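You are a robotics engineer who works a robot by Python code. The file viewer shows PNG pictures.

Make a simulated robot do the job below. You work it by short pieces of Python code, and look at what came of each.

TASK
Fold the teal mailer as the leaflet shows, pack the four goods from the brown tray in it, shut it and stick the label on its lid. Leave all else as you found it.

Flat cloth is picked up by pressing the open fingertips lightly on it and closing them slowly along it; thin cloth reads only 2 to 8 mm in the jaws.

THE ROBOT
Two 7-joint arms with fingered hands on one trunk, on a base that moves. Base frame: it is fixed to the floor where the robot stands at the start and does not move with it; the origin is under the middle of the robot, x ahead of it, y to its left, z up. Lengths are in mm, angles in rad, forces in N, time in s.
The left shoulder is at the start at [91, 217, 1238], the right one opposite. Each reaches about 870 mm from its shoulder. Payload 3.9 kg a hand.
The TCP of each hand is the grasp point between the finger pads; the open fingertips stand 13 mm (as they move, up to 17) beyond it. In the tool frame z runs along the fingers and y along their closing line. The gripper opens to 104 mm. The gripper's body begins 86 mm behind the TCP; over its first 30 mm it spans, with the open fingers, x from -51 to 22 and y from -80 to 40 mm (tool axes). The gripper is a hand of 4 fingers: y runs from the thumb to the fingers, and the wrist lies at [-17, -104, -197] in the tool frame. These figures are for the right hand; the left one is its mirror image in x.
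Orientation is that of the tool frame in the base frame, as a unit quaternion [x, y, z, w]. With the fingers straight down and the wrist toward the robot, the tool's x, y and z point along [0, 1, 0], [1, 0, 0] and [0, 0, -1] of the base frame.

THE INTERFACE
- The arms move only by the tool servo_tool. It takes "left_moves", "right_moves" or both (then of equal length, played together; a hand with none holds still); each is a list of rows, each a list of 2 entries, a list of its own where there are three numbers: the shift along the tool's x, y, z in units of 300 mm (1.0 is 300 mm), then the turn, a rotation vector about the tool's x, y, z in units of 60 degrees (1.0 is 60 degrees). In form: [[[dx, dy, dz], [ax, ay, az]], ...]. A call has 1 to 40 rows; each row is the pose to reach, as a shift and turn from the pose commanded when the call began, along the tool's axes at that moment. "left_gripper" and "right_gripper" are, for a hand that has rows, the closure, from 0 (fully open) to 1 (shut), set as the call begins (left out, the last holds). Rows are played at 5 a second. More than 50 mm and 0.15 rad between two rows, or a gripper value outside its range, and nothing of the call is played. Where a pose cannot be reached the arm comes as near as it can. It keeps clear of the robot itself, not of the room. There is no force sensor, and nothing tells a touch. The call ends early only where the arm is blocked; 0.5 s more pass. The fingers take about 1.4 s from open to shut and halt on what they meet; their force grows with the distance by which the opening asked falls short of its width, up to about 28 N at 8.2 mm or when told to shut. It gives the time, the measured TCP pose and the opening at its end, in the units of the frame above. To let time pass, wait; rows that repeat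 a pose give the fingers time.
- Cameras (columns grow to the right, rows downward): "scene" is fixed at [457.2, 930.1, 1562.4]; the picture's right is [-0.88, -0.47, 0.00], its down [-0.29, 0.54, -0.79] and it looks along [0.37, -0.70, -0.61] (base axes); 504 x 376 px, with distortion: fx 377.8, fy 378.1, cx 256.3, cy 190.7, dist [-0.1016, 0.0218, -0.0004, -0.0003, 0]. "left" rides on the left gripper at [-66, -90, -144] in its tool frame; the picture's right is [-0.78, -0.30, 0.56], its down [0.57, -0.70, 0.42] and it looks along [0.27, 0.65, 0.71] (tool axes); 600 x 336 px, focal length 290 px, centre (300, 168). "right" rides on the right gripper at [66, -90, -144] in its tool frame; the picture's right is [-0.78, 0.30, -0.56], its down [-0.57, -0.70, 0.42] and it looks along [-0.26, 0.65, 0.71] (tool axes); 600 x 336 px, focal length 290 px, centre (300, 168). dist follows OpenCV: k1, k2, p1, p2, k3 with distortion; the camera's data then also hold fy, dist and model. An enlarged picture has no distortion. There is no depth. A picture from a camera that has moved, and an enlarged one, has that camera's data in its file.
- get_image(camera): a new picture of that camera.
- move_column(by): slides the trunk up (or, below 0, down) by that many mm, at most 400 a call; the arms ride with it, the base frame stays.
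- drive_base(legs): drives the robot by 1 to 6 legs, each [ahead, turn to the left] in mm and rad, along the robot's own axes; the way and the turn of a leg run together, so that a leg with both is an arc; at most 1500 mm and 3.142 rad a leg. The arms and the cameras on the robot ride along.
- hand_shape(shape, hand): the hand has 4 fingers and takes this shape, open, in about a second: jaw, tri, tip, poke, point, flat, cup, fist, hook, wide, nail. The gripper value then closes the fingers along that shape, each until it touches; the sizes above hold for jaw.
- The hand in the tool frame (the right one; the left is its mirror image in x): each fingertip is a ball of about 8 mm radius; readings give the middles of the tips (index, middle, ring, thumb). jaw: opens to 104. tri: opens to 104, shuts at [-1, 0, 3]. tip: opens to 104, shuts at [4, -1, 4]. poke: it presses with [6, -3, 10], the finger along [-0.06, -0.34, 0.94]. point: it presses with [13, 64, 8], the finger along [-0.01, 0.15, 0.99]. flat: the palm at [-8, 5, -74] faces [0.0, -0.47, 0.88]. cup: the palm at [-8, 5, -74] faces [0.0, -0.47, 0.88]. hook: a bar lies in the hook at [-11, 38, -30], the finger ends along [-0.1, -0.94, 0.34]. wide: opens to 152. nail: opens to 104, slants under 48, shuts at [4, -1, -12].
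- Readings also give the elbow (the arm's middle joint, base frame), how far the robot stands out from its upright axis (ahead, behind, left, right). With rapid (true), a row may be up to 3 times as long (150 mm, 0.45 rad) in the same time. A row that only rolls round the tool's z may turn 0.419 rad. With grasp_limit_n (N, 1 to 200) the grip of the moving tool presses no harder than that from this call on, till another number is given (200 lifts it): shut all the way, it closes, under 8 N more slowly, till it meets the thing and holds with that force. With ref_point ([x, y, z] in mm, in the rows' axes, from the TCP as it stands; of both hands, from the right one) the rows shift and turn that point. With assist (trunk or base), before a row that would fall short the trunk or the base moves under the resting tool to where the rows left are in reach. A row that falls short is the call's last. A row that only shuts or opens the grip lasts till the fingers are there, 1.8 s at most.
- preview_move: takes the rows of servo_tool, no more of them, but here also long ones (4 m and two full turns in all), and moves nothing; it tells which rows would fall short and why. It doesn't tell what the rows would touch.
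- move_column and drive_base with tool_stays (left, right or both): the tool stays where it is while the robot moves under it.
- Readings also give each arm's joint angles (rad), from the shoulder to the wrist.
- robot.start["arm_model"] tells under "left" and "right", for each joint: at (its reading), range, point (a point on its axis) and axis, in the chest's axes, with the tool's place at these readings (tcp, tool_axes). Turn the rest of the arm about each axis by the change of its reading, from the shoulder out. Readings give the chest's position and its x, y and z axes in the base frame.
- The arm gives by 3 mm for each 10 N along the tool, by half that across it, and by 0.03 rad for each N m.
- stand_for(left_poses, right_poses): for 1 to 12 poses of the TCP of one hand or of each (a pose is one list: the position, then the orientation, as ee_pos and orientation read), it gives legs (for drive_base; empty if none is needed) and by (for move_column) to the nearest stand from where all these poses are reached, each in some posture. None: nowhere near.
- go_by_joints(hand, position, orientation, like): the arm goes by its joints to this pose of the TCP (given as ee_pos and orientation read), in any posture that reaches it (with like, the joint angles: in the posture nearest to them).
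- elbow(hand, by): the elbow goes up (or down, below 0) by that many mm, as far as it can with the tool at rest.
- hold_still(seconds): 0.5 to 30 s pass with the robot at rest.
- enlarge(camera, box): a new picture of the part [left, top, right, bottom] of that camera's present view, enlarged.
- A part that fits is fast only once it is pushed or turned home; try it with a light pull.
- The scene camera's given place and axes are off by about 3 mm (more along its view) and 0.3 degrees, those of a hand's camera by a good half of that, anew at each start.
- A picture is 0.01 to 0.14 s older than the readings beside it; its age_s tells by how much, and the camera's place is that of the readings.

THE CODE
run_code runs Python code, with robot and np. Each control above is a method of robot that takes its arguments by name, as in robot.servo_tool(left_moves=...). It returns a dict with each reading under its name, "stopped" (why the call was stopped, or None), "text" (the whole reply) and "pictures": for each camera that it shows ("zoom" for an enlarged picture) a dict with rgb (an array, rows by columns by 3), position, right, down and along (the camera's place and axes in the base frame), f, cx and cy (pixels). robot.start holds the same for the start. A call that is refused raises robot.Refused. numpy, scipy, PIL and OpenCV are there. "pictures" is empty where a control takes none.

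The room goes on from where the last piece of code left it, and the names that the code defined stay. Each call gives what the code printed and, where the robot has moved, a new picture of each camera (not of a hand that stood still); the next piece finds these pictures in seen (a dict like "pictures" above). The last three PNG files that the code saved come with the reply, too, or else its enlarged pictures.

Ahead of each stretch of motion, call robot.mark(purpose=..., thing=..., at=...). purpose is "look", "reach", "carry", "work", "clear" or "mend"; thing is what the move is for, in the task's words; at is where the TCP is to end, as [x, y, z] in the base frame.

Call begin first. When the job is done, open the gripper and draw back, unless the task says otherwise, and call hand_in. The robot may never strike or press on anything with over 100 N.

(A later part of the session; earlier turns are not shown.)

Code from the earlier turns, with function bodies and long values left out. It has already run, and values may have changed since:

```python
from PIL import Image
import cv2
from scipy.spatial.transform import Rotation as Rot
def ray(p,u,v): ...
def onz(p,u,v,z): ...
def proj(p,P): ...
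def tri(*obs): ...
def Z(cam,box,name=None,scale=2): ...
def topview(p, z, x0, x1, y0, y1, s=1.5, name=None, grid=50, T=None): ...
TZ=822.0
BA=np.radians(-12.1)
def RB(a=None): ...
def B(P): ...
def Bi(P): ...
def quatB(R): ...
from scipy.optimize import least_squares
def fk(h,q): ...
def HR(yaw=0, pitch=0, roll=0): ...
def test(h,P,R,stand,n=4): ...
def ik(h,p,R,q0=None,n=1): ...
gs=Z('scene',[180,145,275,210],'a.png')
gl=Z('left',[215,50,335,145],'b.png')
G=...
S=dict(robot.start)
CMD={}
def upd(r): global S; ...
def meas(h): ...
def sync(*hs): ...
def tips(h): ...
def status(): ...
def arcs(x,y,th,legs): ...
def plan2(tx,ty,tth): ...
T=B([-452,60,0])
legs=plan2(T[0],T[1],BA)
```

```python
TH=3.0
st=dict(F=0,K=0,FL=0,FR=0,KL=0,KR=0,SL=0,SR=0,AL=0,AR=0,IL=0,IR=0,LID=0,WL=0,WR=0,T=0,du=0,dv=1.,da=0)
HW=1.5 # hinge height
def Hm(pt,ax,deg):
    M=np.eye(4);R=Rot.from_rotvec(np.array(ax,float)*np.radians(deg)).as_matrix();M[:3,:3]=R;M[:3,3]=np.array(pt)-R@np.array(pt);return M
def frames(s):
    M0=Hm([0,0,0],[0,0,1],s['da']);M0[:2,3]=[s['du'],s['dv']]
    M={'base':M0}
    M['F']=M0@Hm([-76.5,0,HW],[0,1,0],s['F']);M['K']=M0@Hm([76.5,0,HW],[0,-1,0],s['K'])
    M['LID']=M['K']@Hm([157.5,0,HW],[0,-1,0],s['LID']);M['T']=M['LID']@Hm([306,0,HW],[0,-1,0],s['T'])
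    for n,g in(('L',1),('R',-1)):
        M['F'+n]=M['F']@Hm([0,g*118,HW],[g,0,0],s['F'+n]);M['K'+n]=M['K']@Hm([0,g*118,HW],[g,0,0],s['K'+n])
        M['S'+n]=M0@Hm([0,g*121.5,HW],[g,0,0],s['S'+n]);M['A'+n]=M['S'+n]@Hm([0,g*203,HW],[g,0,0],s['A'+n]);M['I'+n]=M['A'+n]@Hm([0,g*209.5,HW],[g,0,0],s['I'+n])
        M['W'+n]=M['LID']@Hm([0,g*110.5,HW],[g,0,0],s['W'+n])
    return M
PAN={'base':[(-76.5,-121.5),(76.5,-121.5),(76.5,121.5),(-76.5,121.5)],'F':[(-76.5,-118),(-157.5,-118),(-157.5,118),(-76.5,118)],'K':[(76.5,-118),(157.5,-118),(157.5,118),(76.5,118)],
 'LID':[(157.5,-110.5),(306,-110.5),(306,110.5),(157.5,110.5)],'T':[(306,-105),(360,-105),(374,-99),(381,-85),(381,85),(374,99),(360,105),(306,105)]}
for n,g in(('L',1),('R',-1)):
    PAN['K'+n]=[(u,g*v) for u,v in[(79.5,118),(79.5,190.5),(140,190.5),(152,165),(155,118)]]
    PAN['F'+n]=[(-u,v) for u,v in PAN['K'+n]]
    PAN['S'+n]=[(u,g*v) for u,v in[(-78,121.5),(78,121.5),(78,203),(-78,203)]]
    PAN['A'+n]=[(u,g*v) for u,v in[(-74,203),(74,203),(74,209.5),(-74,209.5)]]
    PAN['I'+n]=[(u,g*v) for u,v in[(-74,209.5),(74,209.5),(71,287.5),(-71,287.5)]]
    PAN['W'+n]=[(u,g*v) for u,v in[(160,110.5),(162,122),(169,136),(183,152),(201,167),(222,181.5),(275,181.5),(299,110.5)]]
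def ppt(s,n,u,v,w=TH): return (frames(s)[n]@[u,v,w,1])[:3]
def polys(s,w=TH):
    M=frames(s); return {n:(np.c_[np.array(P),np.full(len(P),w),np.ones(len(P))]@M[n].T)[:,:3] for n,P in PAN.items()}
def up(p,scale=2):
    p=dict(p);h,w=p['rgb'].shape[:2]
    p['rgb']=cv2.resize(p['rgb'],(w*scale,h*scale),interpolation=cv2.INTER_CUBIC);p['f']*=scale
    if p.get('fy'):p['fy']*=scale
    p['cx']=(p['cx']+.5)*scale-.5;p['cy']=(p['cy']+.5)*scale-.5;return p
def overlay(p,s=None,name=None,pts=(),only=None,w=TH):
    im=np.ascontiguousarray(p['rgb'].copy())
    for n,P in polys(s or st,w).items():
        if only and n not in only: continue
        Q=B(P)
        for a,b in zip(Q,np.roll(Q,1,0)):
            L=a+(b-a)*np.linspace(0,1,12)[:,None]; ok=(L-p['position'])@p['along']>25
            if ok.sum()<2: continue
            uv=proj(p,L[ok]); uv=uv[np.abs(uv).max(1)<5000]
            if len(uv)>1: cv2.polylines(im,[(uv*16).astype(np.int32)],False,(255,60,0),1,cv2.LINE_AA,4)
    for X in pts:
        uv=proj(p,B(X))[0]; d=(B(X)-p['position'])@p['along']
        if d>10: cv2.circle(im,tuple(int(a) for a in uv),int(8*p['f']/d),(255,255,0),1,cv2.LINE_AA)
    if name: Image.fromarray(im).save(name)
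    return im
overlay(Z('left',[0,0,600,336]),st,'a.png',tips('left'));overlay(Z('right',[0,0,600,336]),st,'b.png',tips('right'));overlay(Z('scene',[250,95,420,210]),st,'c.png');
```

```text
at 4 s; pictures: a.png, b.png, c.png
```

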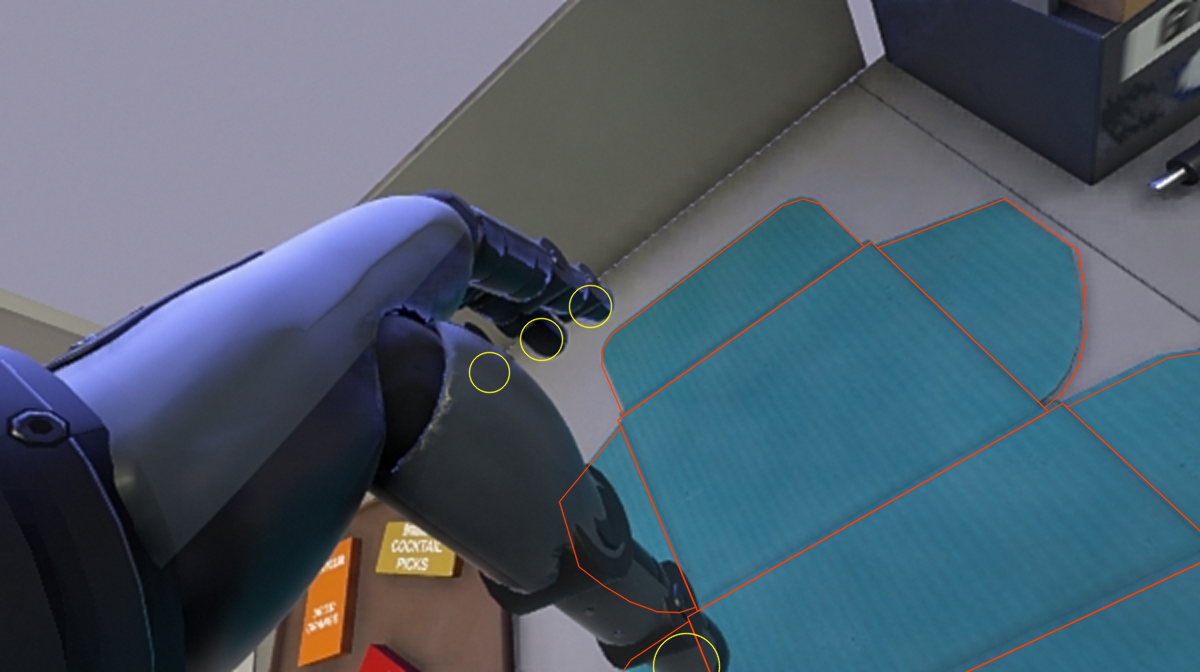

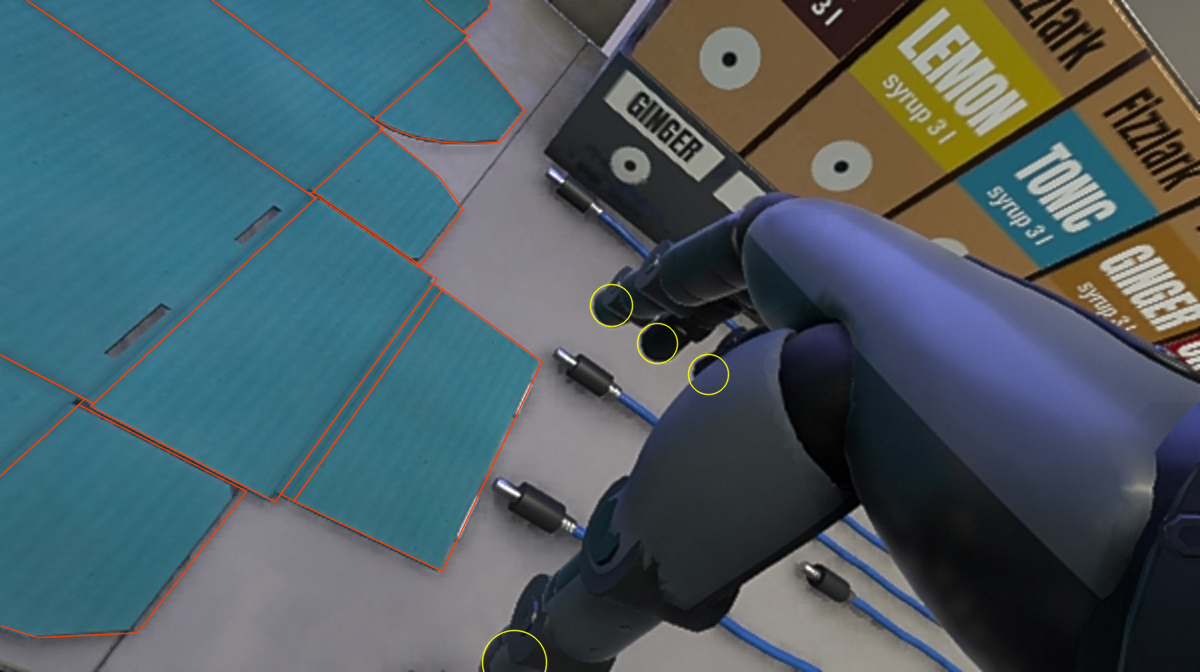

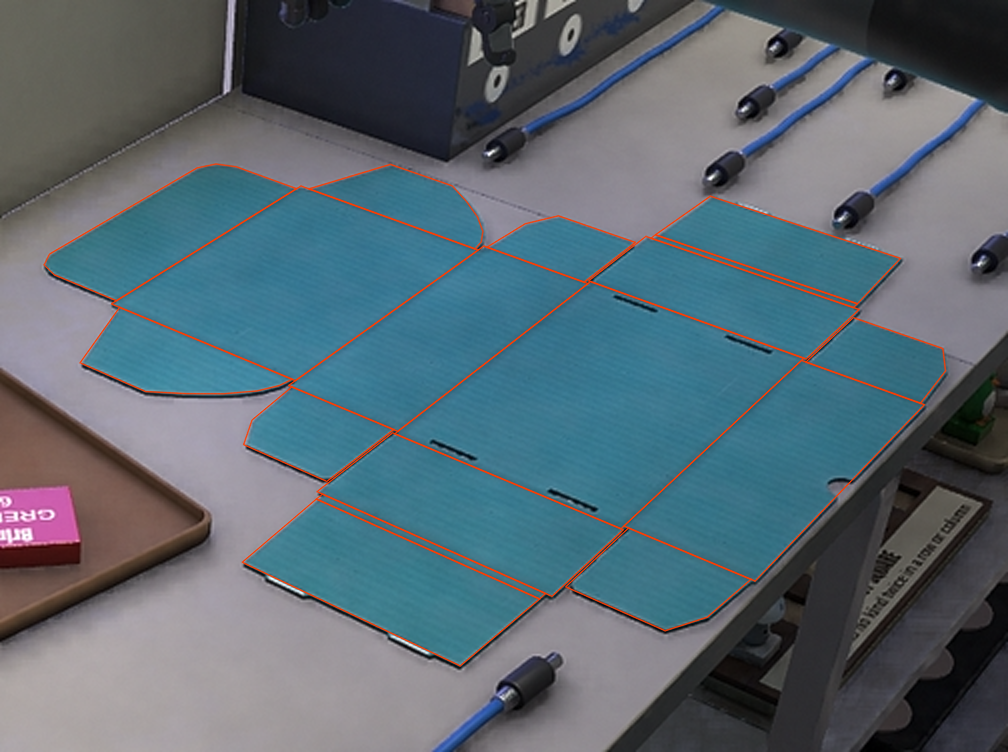

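```python
def chest(): return np.array(S['chest position'],float),np.array(S['chest axes'],float).T
def ikB(h,P,R,q0=None,dz=0):
    c,C=chest(); c=c+[0,0,dz]
    e,q=ik(h,C.T@(B(P)-c),C.T@RB()@R,S[h+'_joint angles'] if q0 is None else q0)[0]
    pts=fk(h,q)[2]@C.T+c
    return round(float(e),1),q,Bi(pts[3]).round(),Bi(pts[5]).round()
qn=np.array([1.05,0.98,-1.64,2.09,0.4,-0.75,1.15])
for dz in(0,-80):
  print(dz)
  for P,R in [([258,142,5],HR(0,-15)),([258,142,5],HR(0,0)),([258,142,5],HR(-20,-10)),([170,150,170],HR(0,-10)),([-50,150,180],HR(0,0)),([-50,150,180],HR(-15,0))]:
    print('L',P,ikB('left',P,R,qn,dz))
  for P,R in [([-10,-40,12],HR(20,30)),([-10,-40,12],HR(35,25))]:
    print('R',P,ikB('right',P,R,qn,dz),ikB('right',P,R,None,dz))
def rows_of(h,poses):
    p0,Q0=CMD[h]
    return [[(Q0.T@(p-p0)/300).tolist(),(Rot.from_matrix(Q0.T@R).as_rotvec()/np.radians(60)).tolist()] for p,R in poses]
def W(P,R): return B(P),RB()@R
def cur(h): return Bi(CMD[h][0]),RB().T@CMD[h][1]
print(robot.preview_move(left_moves=rows_of('left',[W([258,142,60],HR(0,-10)),W([258,142,5],HR(0,-10))]))['text'])
print(robot.preview_move(right_moves=rows_of('right',[W([-20,-100,100],HR(20,20)),W([-10,-40,12],HR(25,28))]))['text'])
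```

```text
0
L [258, 142, 5] (0.0, array([ 1.19,  0.5 , -1.4 ,  1.03,  1.1 , -0.99,  0.93]), array([-85., 329., 318.]), array([208., 159., 222.]))
L [258, 142, 5] (0.0, array([ 1.13,  0.65, -1.51,  1.3 ,  0.68, -0.85,  1.34]), array([-99., 374., 315.]), array([154., 159., 202.]))
L [258, 142, 5] (0.0, array([ 1.18,  0.58, -1.42,  1.13,  1.15, -0.81,  0.61]), array([-90., 354., 322.]), array([199., 181., 217.]))
L [170, 150, 170] (0.0, array([ 1.34,  1.  , -1.36,  1.86,  1.09, -1.23,  1.26]), array([-117.,  441.,  412.]), array([101., 167., 382.]))
L [-50, 150, 180] (0.0, array([ 0.05,  0.09, -0.69,  2.5 , -0.35, -1.97,  0.52]), array([-336.,  285.,  107.]), array([-154.,  167.,  377.]))
L [-50, 150, 180] (0.0, array([-0.07, -0.19, -0.59,  2.5 , -0.37, -1.88,  0.02]), array([-370.,  208.,  114.]), array([-147.,  193.,  377.]))
R [-10, -40, 12] (0.0, array([ 0.61,  1.18, -1.65,  2.11, -0.87, -0.92,  2.05]), array([-257., -412.,  295.]), array([-182., -120.,  130.])) (0.0, array([ 0.26,  1.12, -1.28,  2.1 , -0.89, -0.78,  1.84]), array([-317., -412.,  252.]), array([-182., -120.,  130.]))
R [-10, -40, 12] (0.0, array([ 0.18,  1.17, -1.1 ,  2.1 , -0.71, -0.39,  1.59]), array([-332., -421.,  263.]), array([-146., -156.,  146.])) (0.0, array([ 0.37,  1.24, -1.29,  2.08, -0.83, -0.44,  1.84]), array([-300., -426.,  291.]), array([-146., -156.,  146.]))
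-80
L [258, 142, 5] (0.0, array([ 1.28,  0.62, -1.35,  1.21,  1.15, -1.12,  0.95]), array([-81., 353., 276.]), array([208., 159., 222.]))
L [258, 142, 5] (0.0, array([ 1.24,  0.76, -1.46,  1.47,  0.79, -0.97,  1.29]), array([-96., 395., 276.]), array([154., 159., 202.]))
L [258, 142, 5] (0.0, array([ 1.26,  0.7 , -1.36,  1.29,  1.2 , -0.95,  0.62]), array([-88., 376., 279.]), array([199., 181., 217.]))
L [170, 150, 170] (0.0, array([ 1.45,  1.03, -1.27,  1.86,  1.24, -1.35,  1.2 ]), array([-119.,  441.,  364.]), array([101., 167., 382.]))
L [-50, 150, 180] (46.7, array([ 0.89,  0.89, -0.7 ,  2.5 ,  0.97, -2.  ,  1.42]), array([-147.,  453.,  231.]), array([-92., 144., 391.]))
L [-50, 150, 180] (44.6, array([ 0.66,  0.7 , -0.49,  2.5 ,  0.84, -2.  ,  0.98]), array([-174.,  429.,  158.]), array([-86., 178., 388.]))
R [-10, -40, 12] (0.0, array([ 0.62,  1.32, -1.53,  2.36, -0.69, -0.93,  1.87]), array([-271., -430.,  250.]), array([-182., -120.,  130.])) (0.0, array([ 0.34,  1.26, -1.26,  2.36, -0.67, -0.87,  1.71]), array([-307., -430.,  214.]), array([-182., -120.,  130.]))
R [-10, -40, 12] (0.0, array([ 0.4 ,  1.39, -1.2 ,  2.34, -0.5 , -0.5 ,  1.59]), array([-307., -442.,  253.]), array([-146., -156.,  146.])) (0.0, array([ 0.5 ,  1.42, -1.3 ,  2.33, -0.55, -0.51,  1.68]), array([-297., -442.,  266.]), array([-146., -156.,  146.]))
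every row is in reach
left fingertips at the last pose, as now bent (base frame): [[1023.0, -198.0, 813.0], [1028.0, -176.0, 812.0], [1034.0, -152.0, 816.0], [911.0, -162.0, 836.0]]
right hand would fall short: row 2 (row 2: joint 1, 2 at its end (1 is at the shoulder); short by 94.0 mm and 0.14 rad; another posture of the arm reaches the last pose; with assist the robot looks for a place from which the rows are in reach)
right fingertips at the last pose, as now bent (base frame): [[719.0, -273.0, 859.0], [725.0, -295.0, 859.0], [729.0, -319.0, 862.0], [618.0, -308.0, 805.0]]
at 4 s; pictures: scene
```

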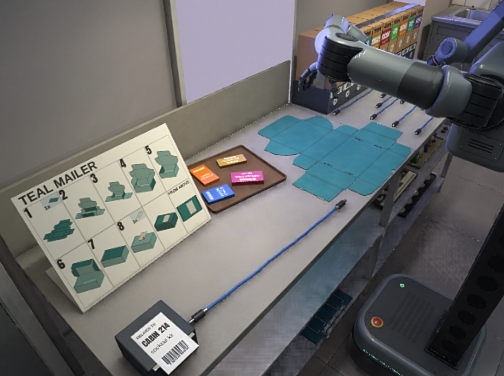

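```python
def gbj(h,P,R,like=None):
    if like is None: like=ikB(h,P,R,qn)[1]
    p,Q=W(P,R)
    r=upd(robot.go_by_joints(hand=h,position=p.tolist(),orientation=Rot.from_matrix(Q).as_quat().tolist(),like=[float(a) for a in like]))
    sync(h); return r
def mark(purpose,thing,P): robot.mark(purpose=purpose,thing=thing,at=[round(float(a),1) for a in B(P)])
mark('reach','teal mailer: lid wing edge, to raise the back wall',[250,142,115])
upd(robot.hand_shape(shape='nail',hand='left'))
gbj('left',[250,142,115],HR(-5,-10))
mark('reach','teal mailer: base panel, to hold it down',[-20,-55,95])
gbj('right',[-20,-55,95],HR(25,25))
status()
```

```text
t 11.8 stopped None base [261.1, -110.6, -0.226] chest [-448.16   57.74  392.9 ]
left nail w 98.1 tcp [249.91 141.43 116.4 ] meas-cmd [0.78 0.17 0.9 ] [ 0.24 -0.23 -0.18] q [ 1.26  0.74 -1.31  1.41  1.06 -1.11  0.97] elb [-92. 384. 363.]
   tips [[305.4, 124.2, 104.1], [255.4, 152.3, 161.4], [254.5, 171.0, 171.0], [190.8, 146.7, 125.7]]
right jaw w 103.5 tcp [-19.57 -54.72  94.3 ] meas-cmd [0. 0. 0.] [0. 0. 0.] q [ 0.51  1.44 -1.39  2.42 -0.57 -0.75  1.75] elb [-297. -444.  351.]
   tips [[24.9, -19.9, 117.3], [36.5, -41.1, 115.9], [44.5, -63.4, 119.6], [-68.1, -77.5, 68.2]]
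at 12 s; pictures: scene, right, left
```

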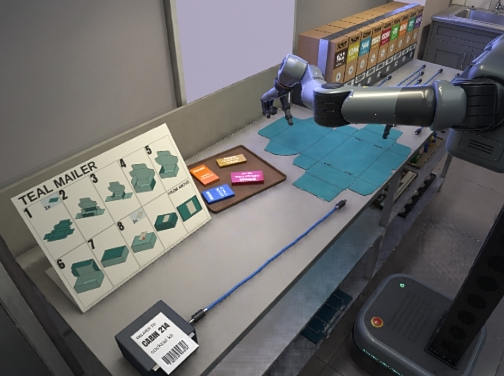

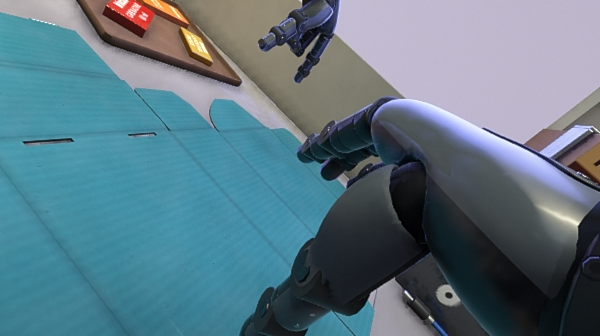

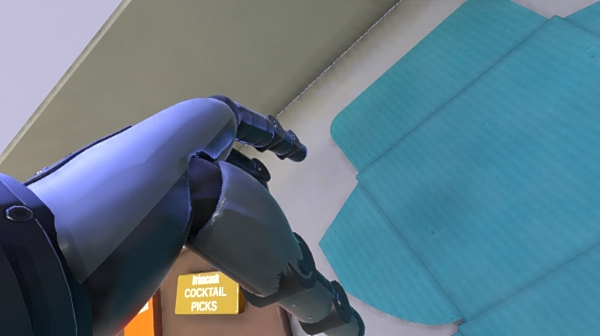

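```python
def dense(h,wps,step=40,ang=0.14,start=None):
    # wps: list of (P,R[,n]) in box frame -> list of world poses
    out=[];p0,Q0=start or CMD[h]
    for wp in wps:
        p1,Q1=W(wp[0],wp[1]); a=Rot.from_matrix(Q0.T@Q1).as_rotvec()
        n=max(1,int(np.ceil(np.linalg.norm(p1-p0)/step-1e-6)),int(np.ceil(np.linalg.norm(a)/ang-1e-6)),wp[2] if len(wp)>2 else 1)
        for k in range(1,n+1): out.append((p0+(p1-p0)*k/n,Q0@Rot.from_rotvec(a*k/n).as_matrix()))
        p0,Q0=p1,Q1
    return out
def mv(left=None,right=None,lg=None,rg=None,step=40,preview=False,**kw):
    D={}
    if left is not None: D['left']=dense('left',left,step)
    if right is not None: D['right']=dense('right',right,step)
    n=max(len(v) for v in D.values())
    for h in D: D[h]+= [D[h][-1]]*(n-len(D[h]))
    a={h+'_moves':rows_of(h,D[h]) for h in D}
    if preview: print(n,'rows',robot.preview_move(**a)['text']); return
    if lg is not None: a['left_gripper']=float(lg)
    if rg is not None: a['right_gripper']=float(rg)
    r=upd(robot.servo_tool(**a,**kw))
    for h in D: CMD[h]=D[h][-1]
    if r['stopped']:
        print('STOPPED',r['stopped'],r['text'][:600]); sync(*D)
    return r
mark('reach','teal mailer: hold the base panel, nail to the lid wing edge',[265,146,30])
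mv(left=[([268,146,30],HR(0,-10),7)],right=[([-15,-45,35],HR(22,25),4),([-15,-45,20],HR(22,25),2),([-15,-45,14.5],HR(22,25),2)],lg=0.58,rg=1)
status(); print(S['left_fingertips'],S['right_fingertips'])
overlay(Z('scene',[250,85,334,148]),st,'a.png',tips('left'));overlay(Z('left',[200,100,440,300]),st,'b.png',tips('left'));overlay(Z('right',[200,30,360,150]),st,'c.png',tips('left'));
```

```text
t 14.6 stopped None base [261.2, -110.6, -0.224] chest [-448.21   57.01  395.4 ]
left nail w 43.3 tcp [268.39 146.31  29.2 ] meas-cmd [ 0.39  0.31 -0.8 ] [ 0.55  0.01 -0.25] q [ 1.18  0.56 -1.38  1.13  0.99 -0.98  1.  ] elb [-88. 344. 323.]
   tips [[297.9, 135.5, 35.9], [273.5, 157.2, 76.2], [270.7, 175.7, 84.0], [240.2, 146.1, 47.0]]
right jaw w 26.6 tcp [-16.87 -43.91  20.2 ] meas-cmd [-1.87  1.09  5.7 ] [0.17 0.04 0.2 ] q [ 0.43  1.22 -1.43  2.19 -0.73 -0.79  1.82] elb [-288. -427.  288.]
   tips [[-2.7, -29.6, 23.9], [6.0, -46.2, 24.1], [10.9, -65.9, 27.8], [-32.1, -49.0, 11.8]]
[[-10.6, 27.9, -11.8], [11.4, -3.2, -47.1], [29.9, -7.3, -54.1], [-0.2, -30.9, -12.6]] [[7.9, 18.4, 4.5], [-10.8, 20.1, 5.0], [-30.8, 19.0, 0.4], [1.0, -18.1, 0.8]]
at 15 s; pictures: scene, right, left, a.png, b.png, c.png
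```

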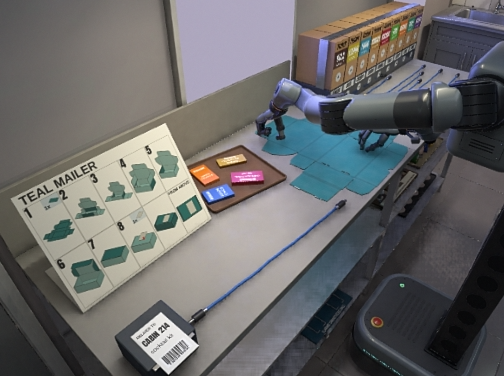

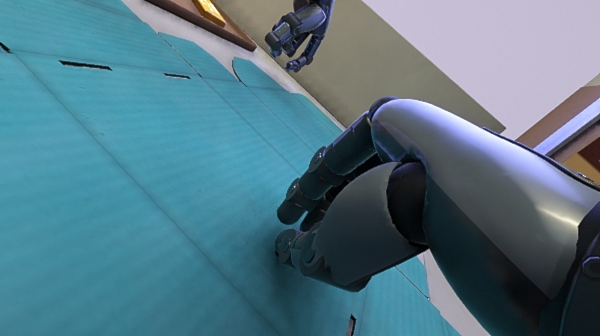

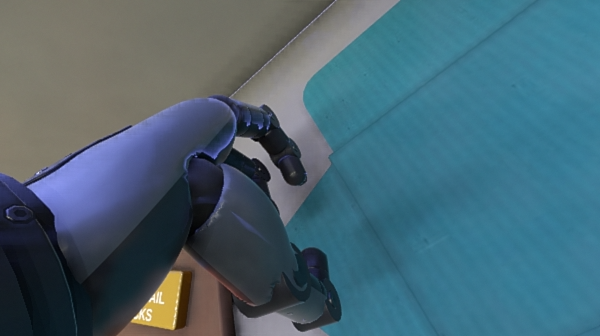

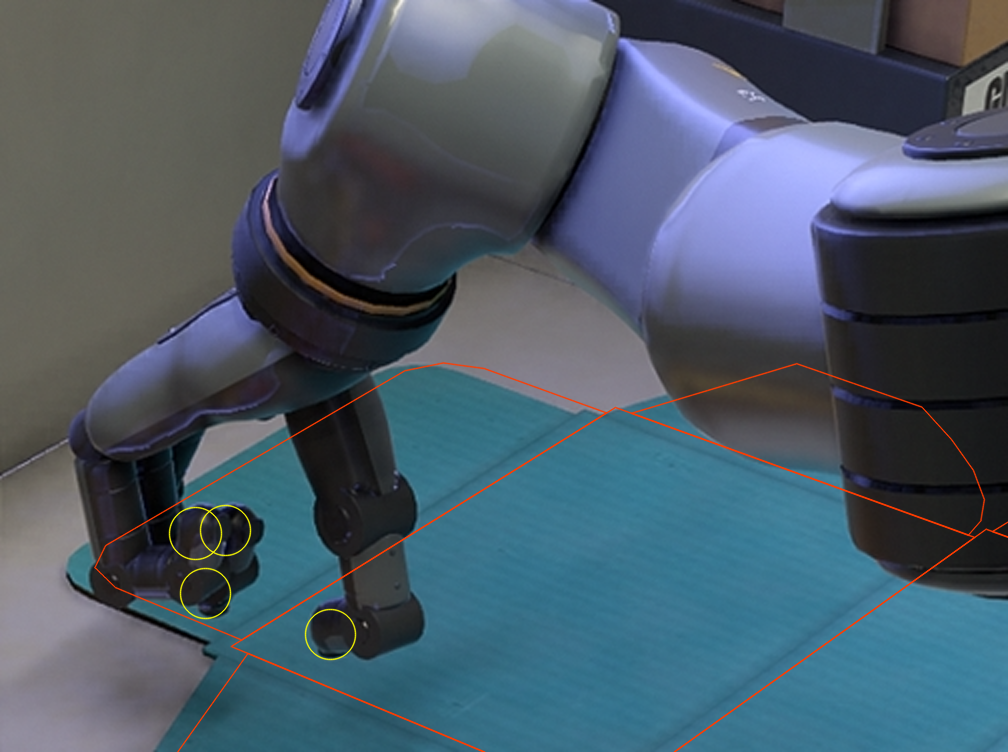

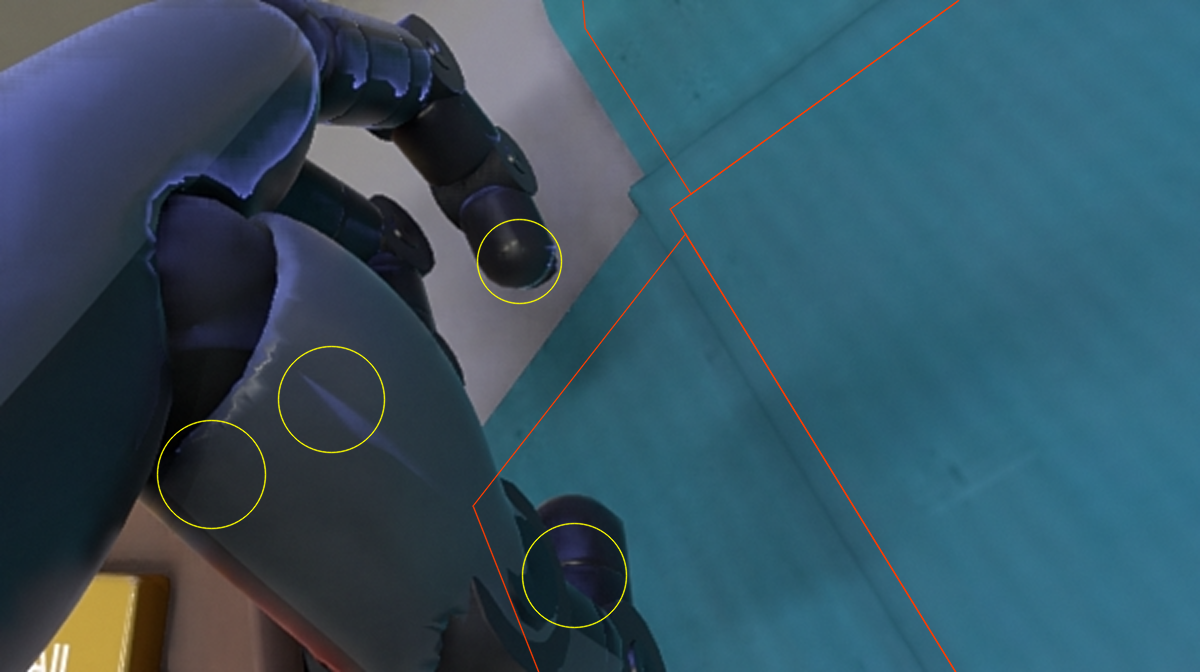

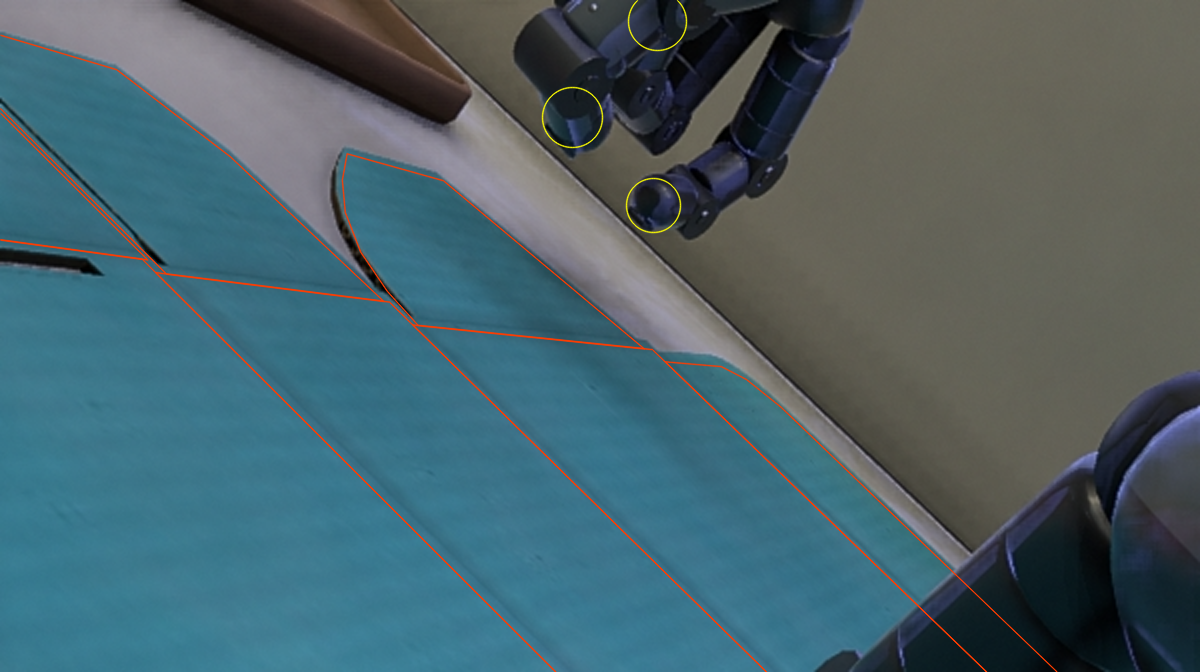

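```python
z1=Z('scene',[250,112,294,145],'a.png');z2=Z('right',[270,45,330,79],'b.png');z3=Z('left',[200,100,440,300]);z4=Z('scene',[250,95,420,210],'c.png')
print(Bi(onz(z3,629,187,TZ+3)),Bi(onz(z3,637,211,TZ+3)))
```

```text
[316.44 116.71   3.  ] [310.3  117.91   3.  ]
at 15 s; pictures: a.png, b.png, c.png
```

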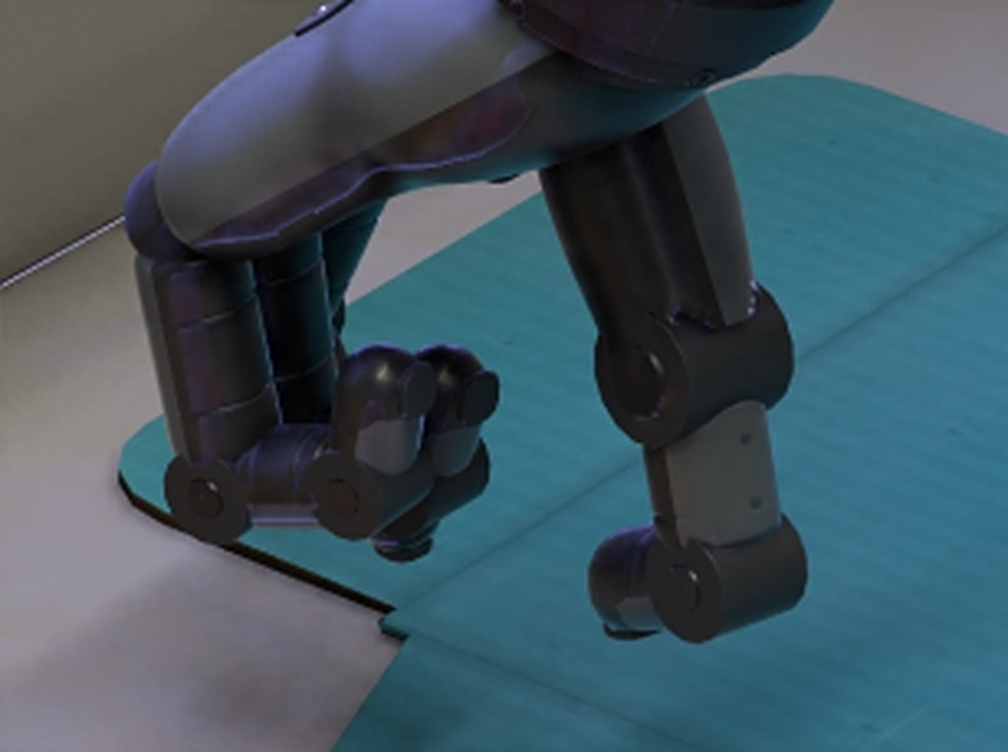

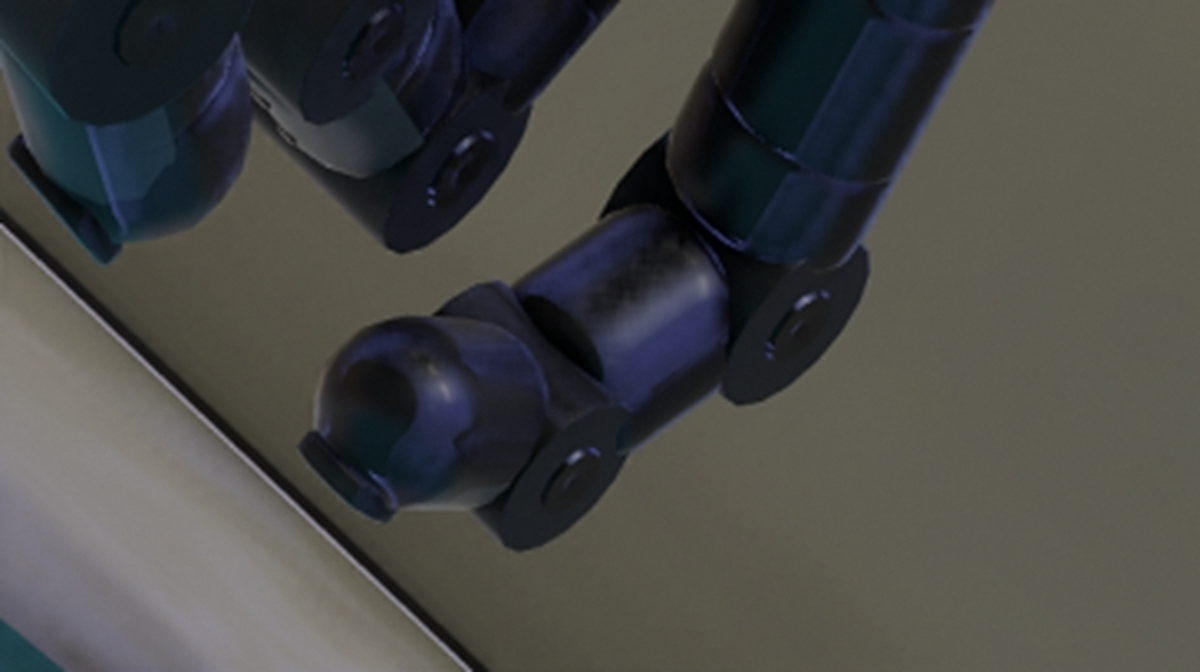

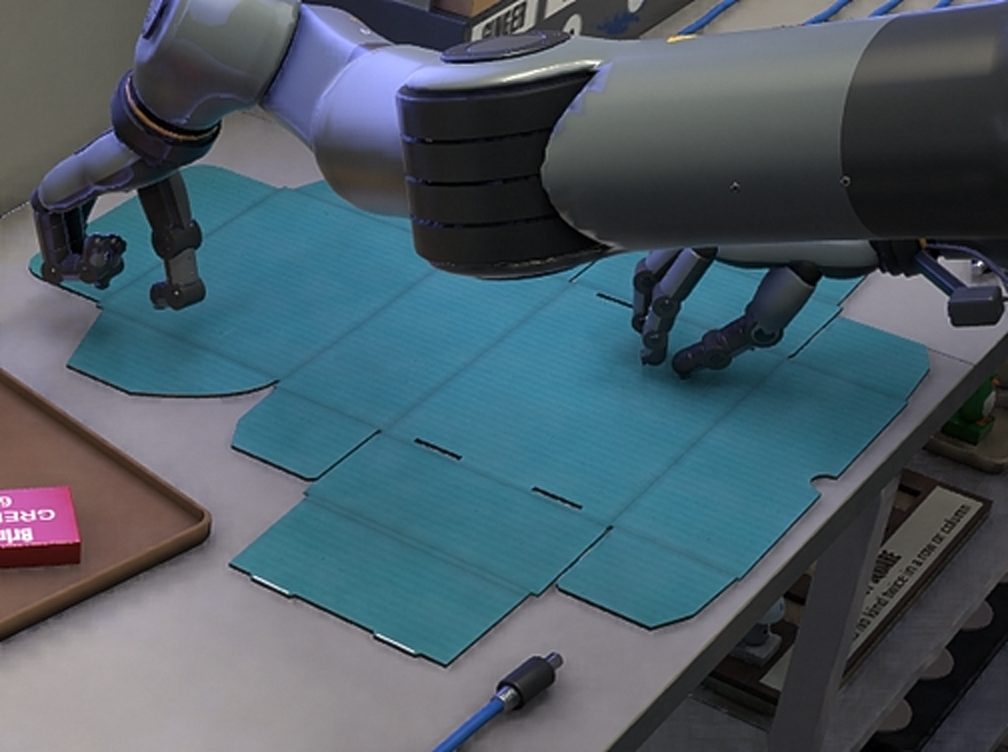

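```python
def fit(obs,keys,s0=None):
    # obs: (pic,(px,py),panel,(u,v[,w]))
    s=dict(s0 or st)
    def f(x):
        s.update(zip(keys,x)); M=frames(s); r=[]
        for p,uv,n,q in obs:
            X=B((M[n]@[q[0],q[1],q[2] if len(q)>2 else TH,1])[:3]); o,d=ray(p,*uv); e=(X-o)-d*((X-o)@d); r+=list(e)
        return np.array(r)
    o=least_squares(f,[s[k] for k in keys],loss='soft_l1',f_scale=1.5); r=f(o.x)
    print({k:round(float(s[k]),1) for k in keys},'res',np.linalg.norm(r.reshape(-1,3),axis=1).round(1))
    return s
st=fit([(z3,(629,187),'LID',(306,110.5)),(z4,(445,664),'IL',(-71,287.5)),(z4,(230,565),'IL',(71,287.5)),(z4,(67,365),'WL',(275,181.5)),(z4,(929,369),'FR',(-140,-190.5)),(z4,(558,588),'FL',(-79.5,190.5))],['du','dv','da'])
def intool(h,X):
    p,R=meas(h); return R.T@(X-p)
for a,b in [((516,160),(575,478)),((436,52),(800,322)),((519,250),(410,410))]:
    X,e=tri((z3,*a),(z2,*b)); print(intool('left',X),Bi(X),e)
for a,b in [((403,551),(345,478)),((630,630),(62,200))]:
    X,e=tri((z1,*a),(z2,*b)); print(intool('left',X),Bi(X),e)
p,R=meas('left')
for uv in [(683,588),(643,378),(630,563)]:
    o,d=ray(z1,*uv); o=R.T@(o-p); d=R.T@d; print('thumb',o+d*((9 if uv[0]!=630 else 0)-o[0])/d[0])
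overlay(z4,st,'a.png');overlay(z3,st,'b.png');
```

```text
{'du': 4.0, 'dv': 6.9, 'da': -0.2} res [ 5.2  1.7  1.4  1.9 12.2  3.2]
[-20.57  42.2  -19.69] [313.28 125.42  41.05] [0.2, 0.2]
[-22.74  53.25 -42.63] [328.15 122.99  61.7 ] [0.3, 0.3]
[-11.38  28.25 -13.84] [298.57 134.72  37.81] [0.8, 0.8]
[-10.8   26.01  -5.8 ] [294.96 135.38  30.29] [0.5, 0.5]
[ -1.01 -29.66  -5.83] [240.19 145.32  40.09] [0.4, 0.4]
thumb [  9.   -49.98 -20.61]
thumb [  9.   -46.22 -55.65]
thumb [  0.   -31.95 -18.  ]
at 15 s; pictures: a.png, b.png
```

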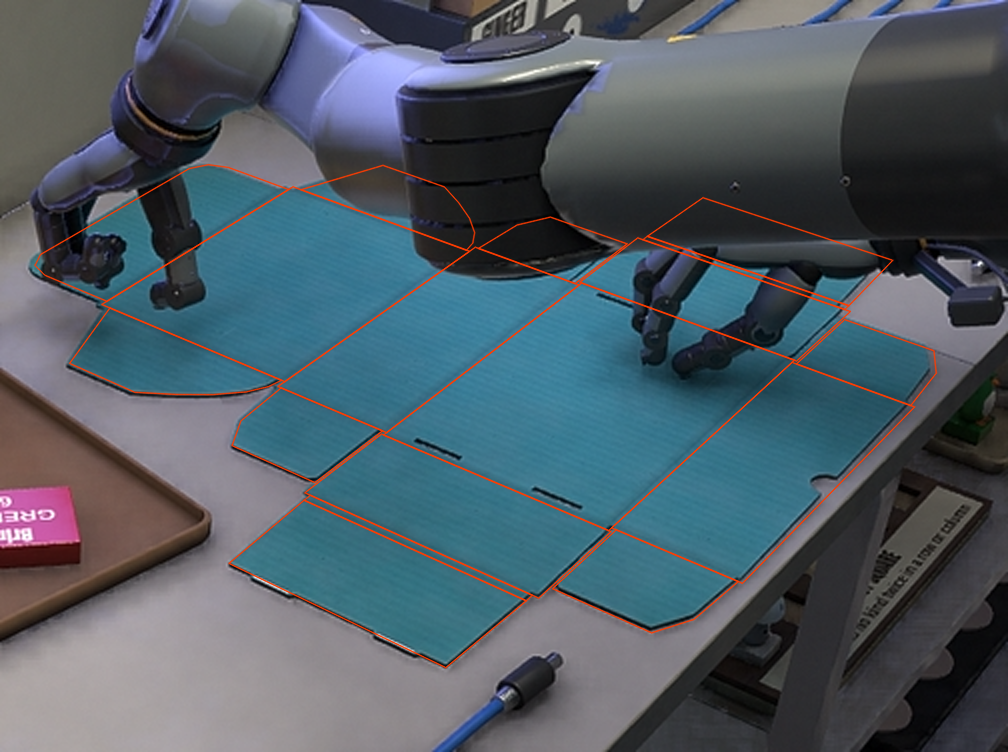

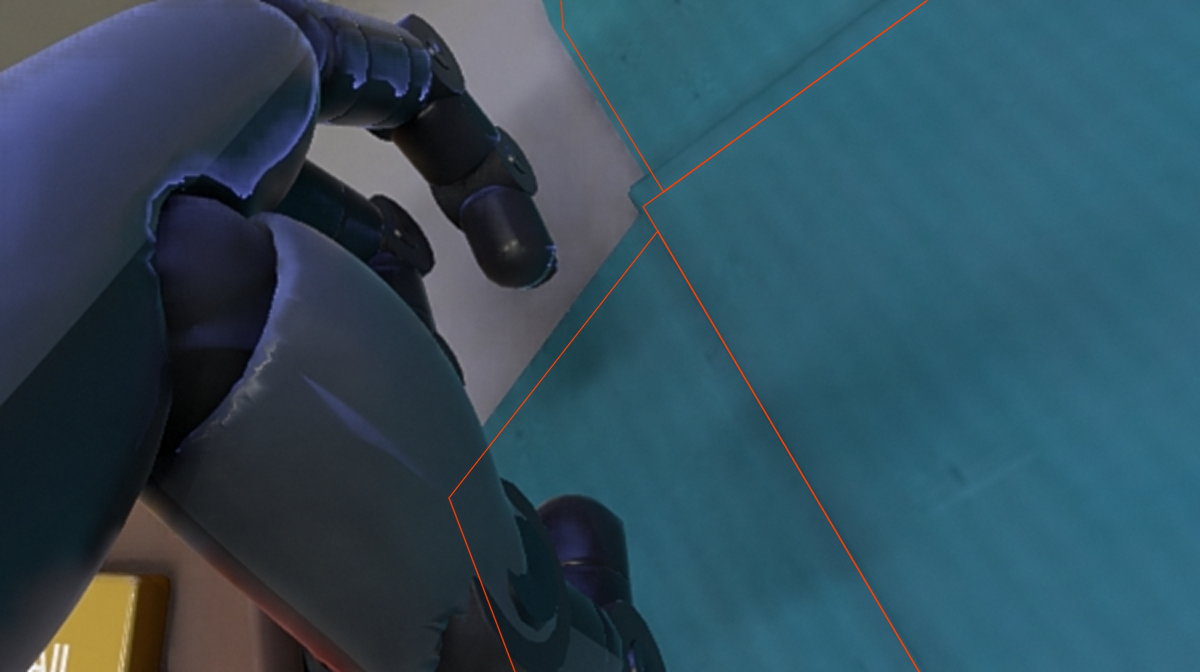

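```python
st.update(du=8,dv=6,da=0)
def at(P,R,off): return np.array(P,float)-R@np.array(off,float)
IDX=np.array([-10.6,27.9,-11.8]); R=HR(8,-10)
mark('work','teal mailer: nail under the lid wing edge',at([300,152,6],R,IDX))
mv(left=[(at([313,156,16],R,IDX),R),(at([312,156,6],R,IDX),R,2),(at([300,152,6],R,IDX),R,3)])
status(); print(S['left_fingertips'])
overlay(Z('left',[260,130,380,220]),st,'b.png',tips('left')[:1]);Z('right',[270,50,350,110],'c.png');Z('scene',[250,112,294,145],'a.png');
```

```text
t 17.0 stopped None base [261.2, -110.6, -0.226] chest [-448.06   57.76  395.5 ]
left nail w 43.7 tcp [273.04 159.48  -0.7 ] meas-cmd [3.75 1.09 0.08] [ 0.44 -0.02 -0.33] q [ 1.16  0.52 -1.42  1.05  0.95 -0.96  1.14] elb [-88. 337. 310.]
   tips [[304.4, 154.3, 6.2], [276.5, 171.1, 46.3], [271.2, 189.0, 54.1], [245.1, 155.4, 17.0]]
right jaw w 0.0 tcp [-15.54 -44.85  15.7 ] meas-cmd [-0.54  0.15  1.2 ] [ 0.16 -0.21  0.17] q [ 0.44  1.21 -1.44  2.17 -0.75 -0.79  1.84] elb [-287. -422.  289.]
   tips [[-13.3, -36.3, 13.4], [-8.2, -53.8, 13.6], [-0.1, -71.2, 17.4], [-16.2, -45.9, 14.9]]
[[-9.3, 28.7, -12.1], [11.4, -3.2, -47.1], [29.9, -7.3, -54.1], [-0.2, -30.9, -12.6]]
at 17 s; pictures: scene, right, left, b.png, c.png, a.png
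```

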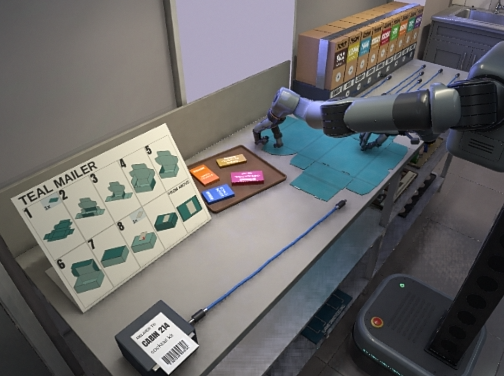

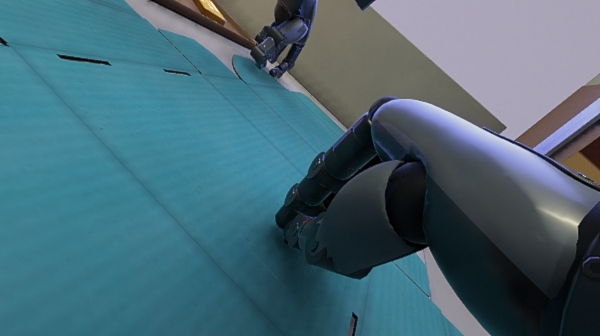

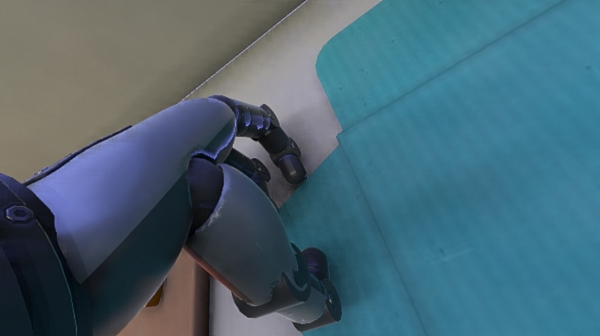

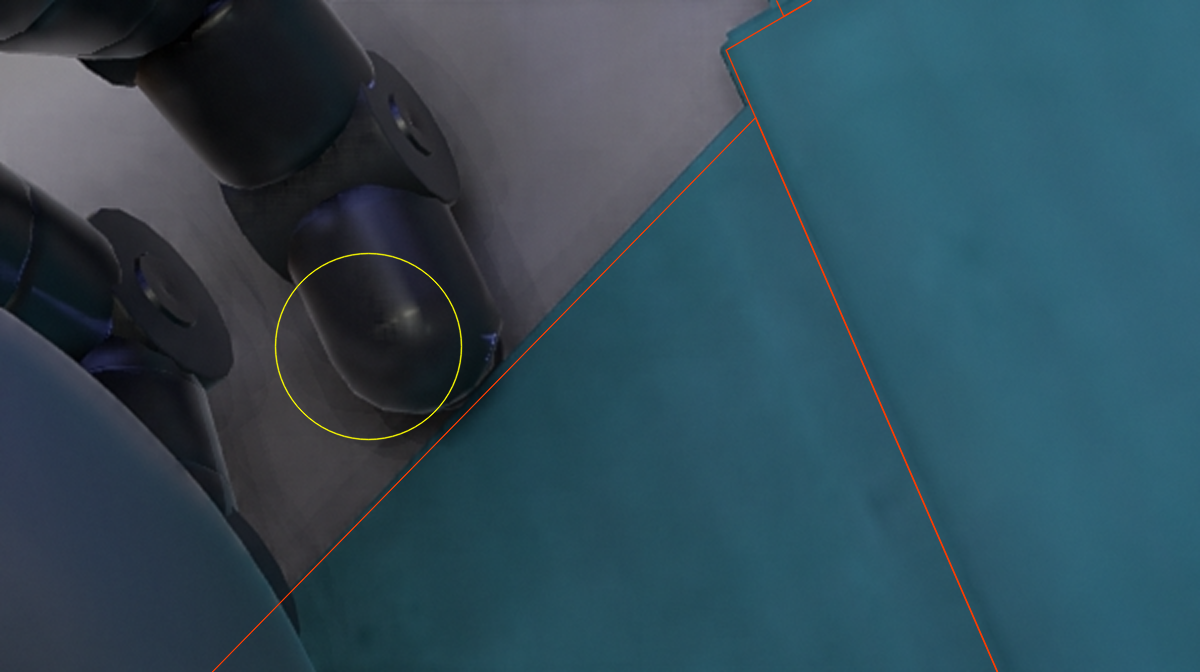

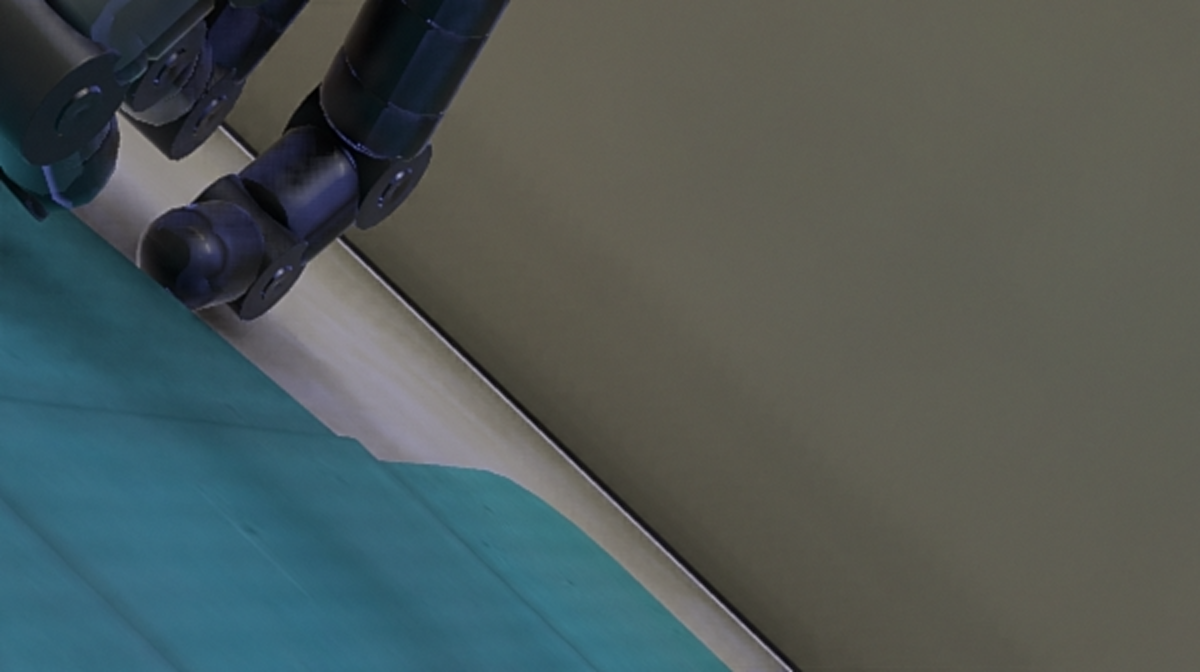

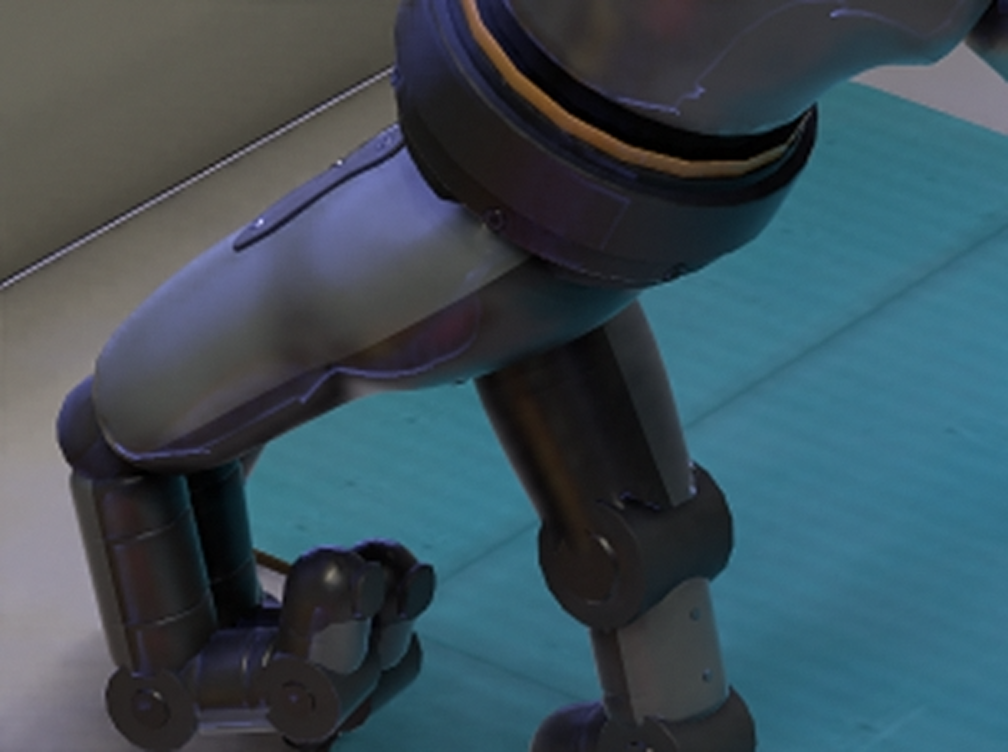

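```python
mark('work','teal mailer: raise the back wall',at([297,151,20],R,IDX))
mv(left=[(at([300,152,10],R,IDX),R,2),(at([298,151.5,20],R,IDX),R,2)],right=[([-15,-45,12.5],HR(22,25))])
status(); print(S['left_fingertips'])
overlay(Z('left',[260,130,380,220]),st,'b.png',tips('left')[:1]);Z('right',[220,30,380,150],'c.png');Z('scene',[250,112,314,160],'a.png');
```

```text
t 18.9 stopped None base [261.1, -110.6, -0.226] chest [-447.99   57.88  395.4 ]
left nail w 43.1 tcp [268.22 159.06  12.  ] meas-cmd [ 0.93  1.17 -1.22] [ 0.47  0.24 -0.42] q [ 1.17  0.56 -1.41  1.11  0.95 -1.    1.16] elb [-87. 345. 319.]
   tips [[299.5, 153.4, 18.8], [271.9, 170.6, 59.0], [266.7, 188.5, 66.8], [240.3, 155.0, 29.9]]
right jaw w 0.0 tcp [-14.02 -44.32  13.6 ] meas-cmd [0.98 0.68 1.1 ] [ 0.13 -0.32  0.08] q [ 0.44  1.21 -1.44  2.16 -0.75 -0.79  1.85] elb [-287. -423.  288.]
   tips [[-11.8, -35.7, 11.3], [-5.8, -53.8, 12.5], [1.4, -70.7, 15.3], [-14.7, -45.4, 12.8]]
[[-9.7, 28.6, -12.1], [11.4, -3.2, -47.1], [29.9, -7.3, -54.1], [-0.2, -30.9, -12.6]]
at 19 s; pictures: scene, left, b.png, c.png, a.png
```

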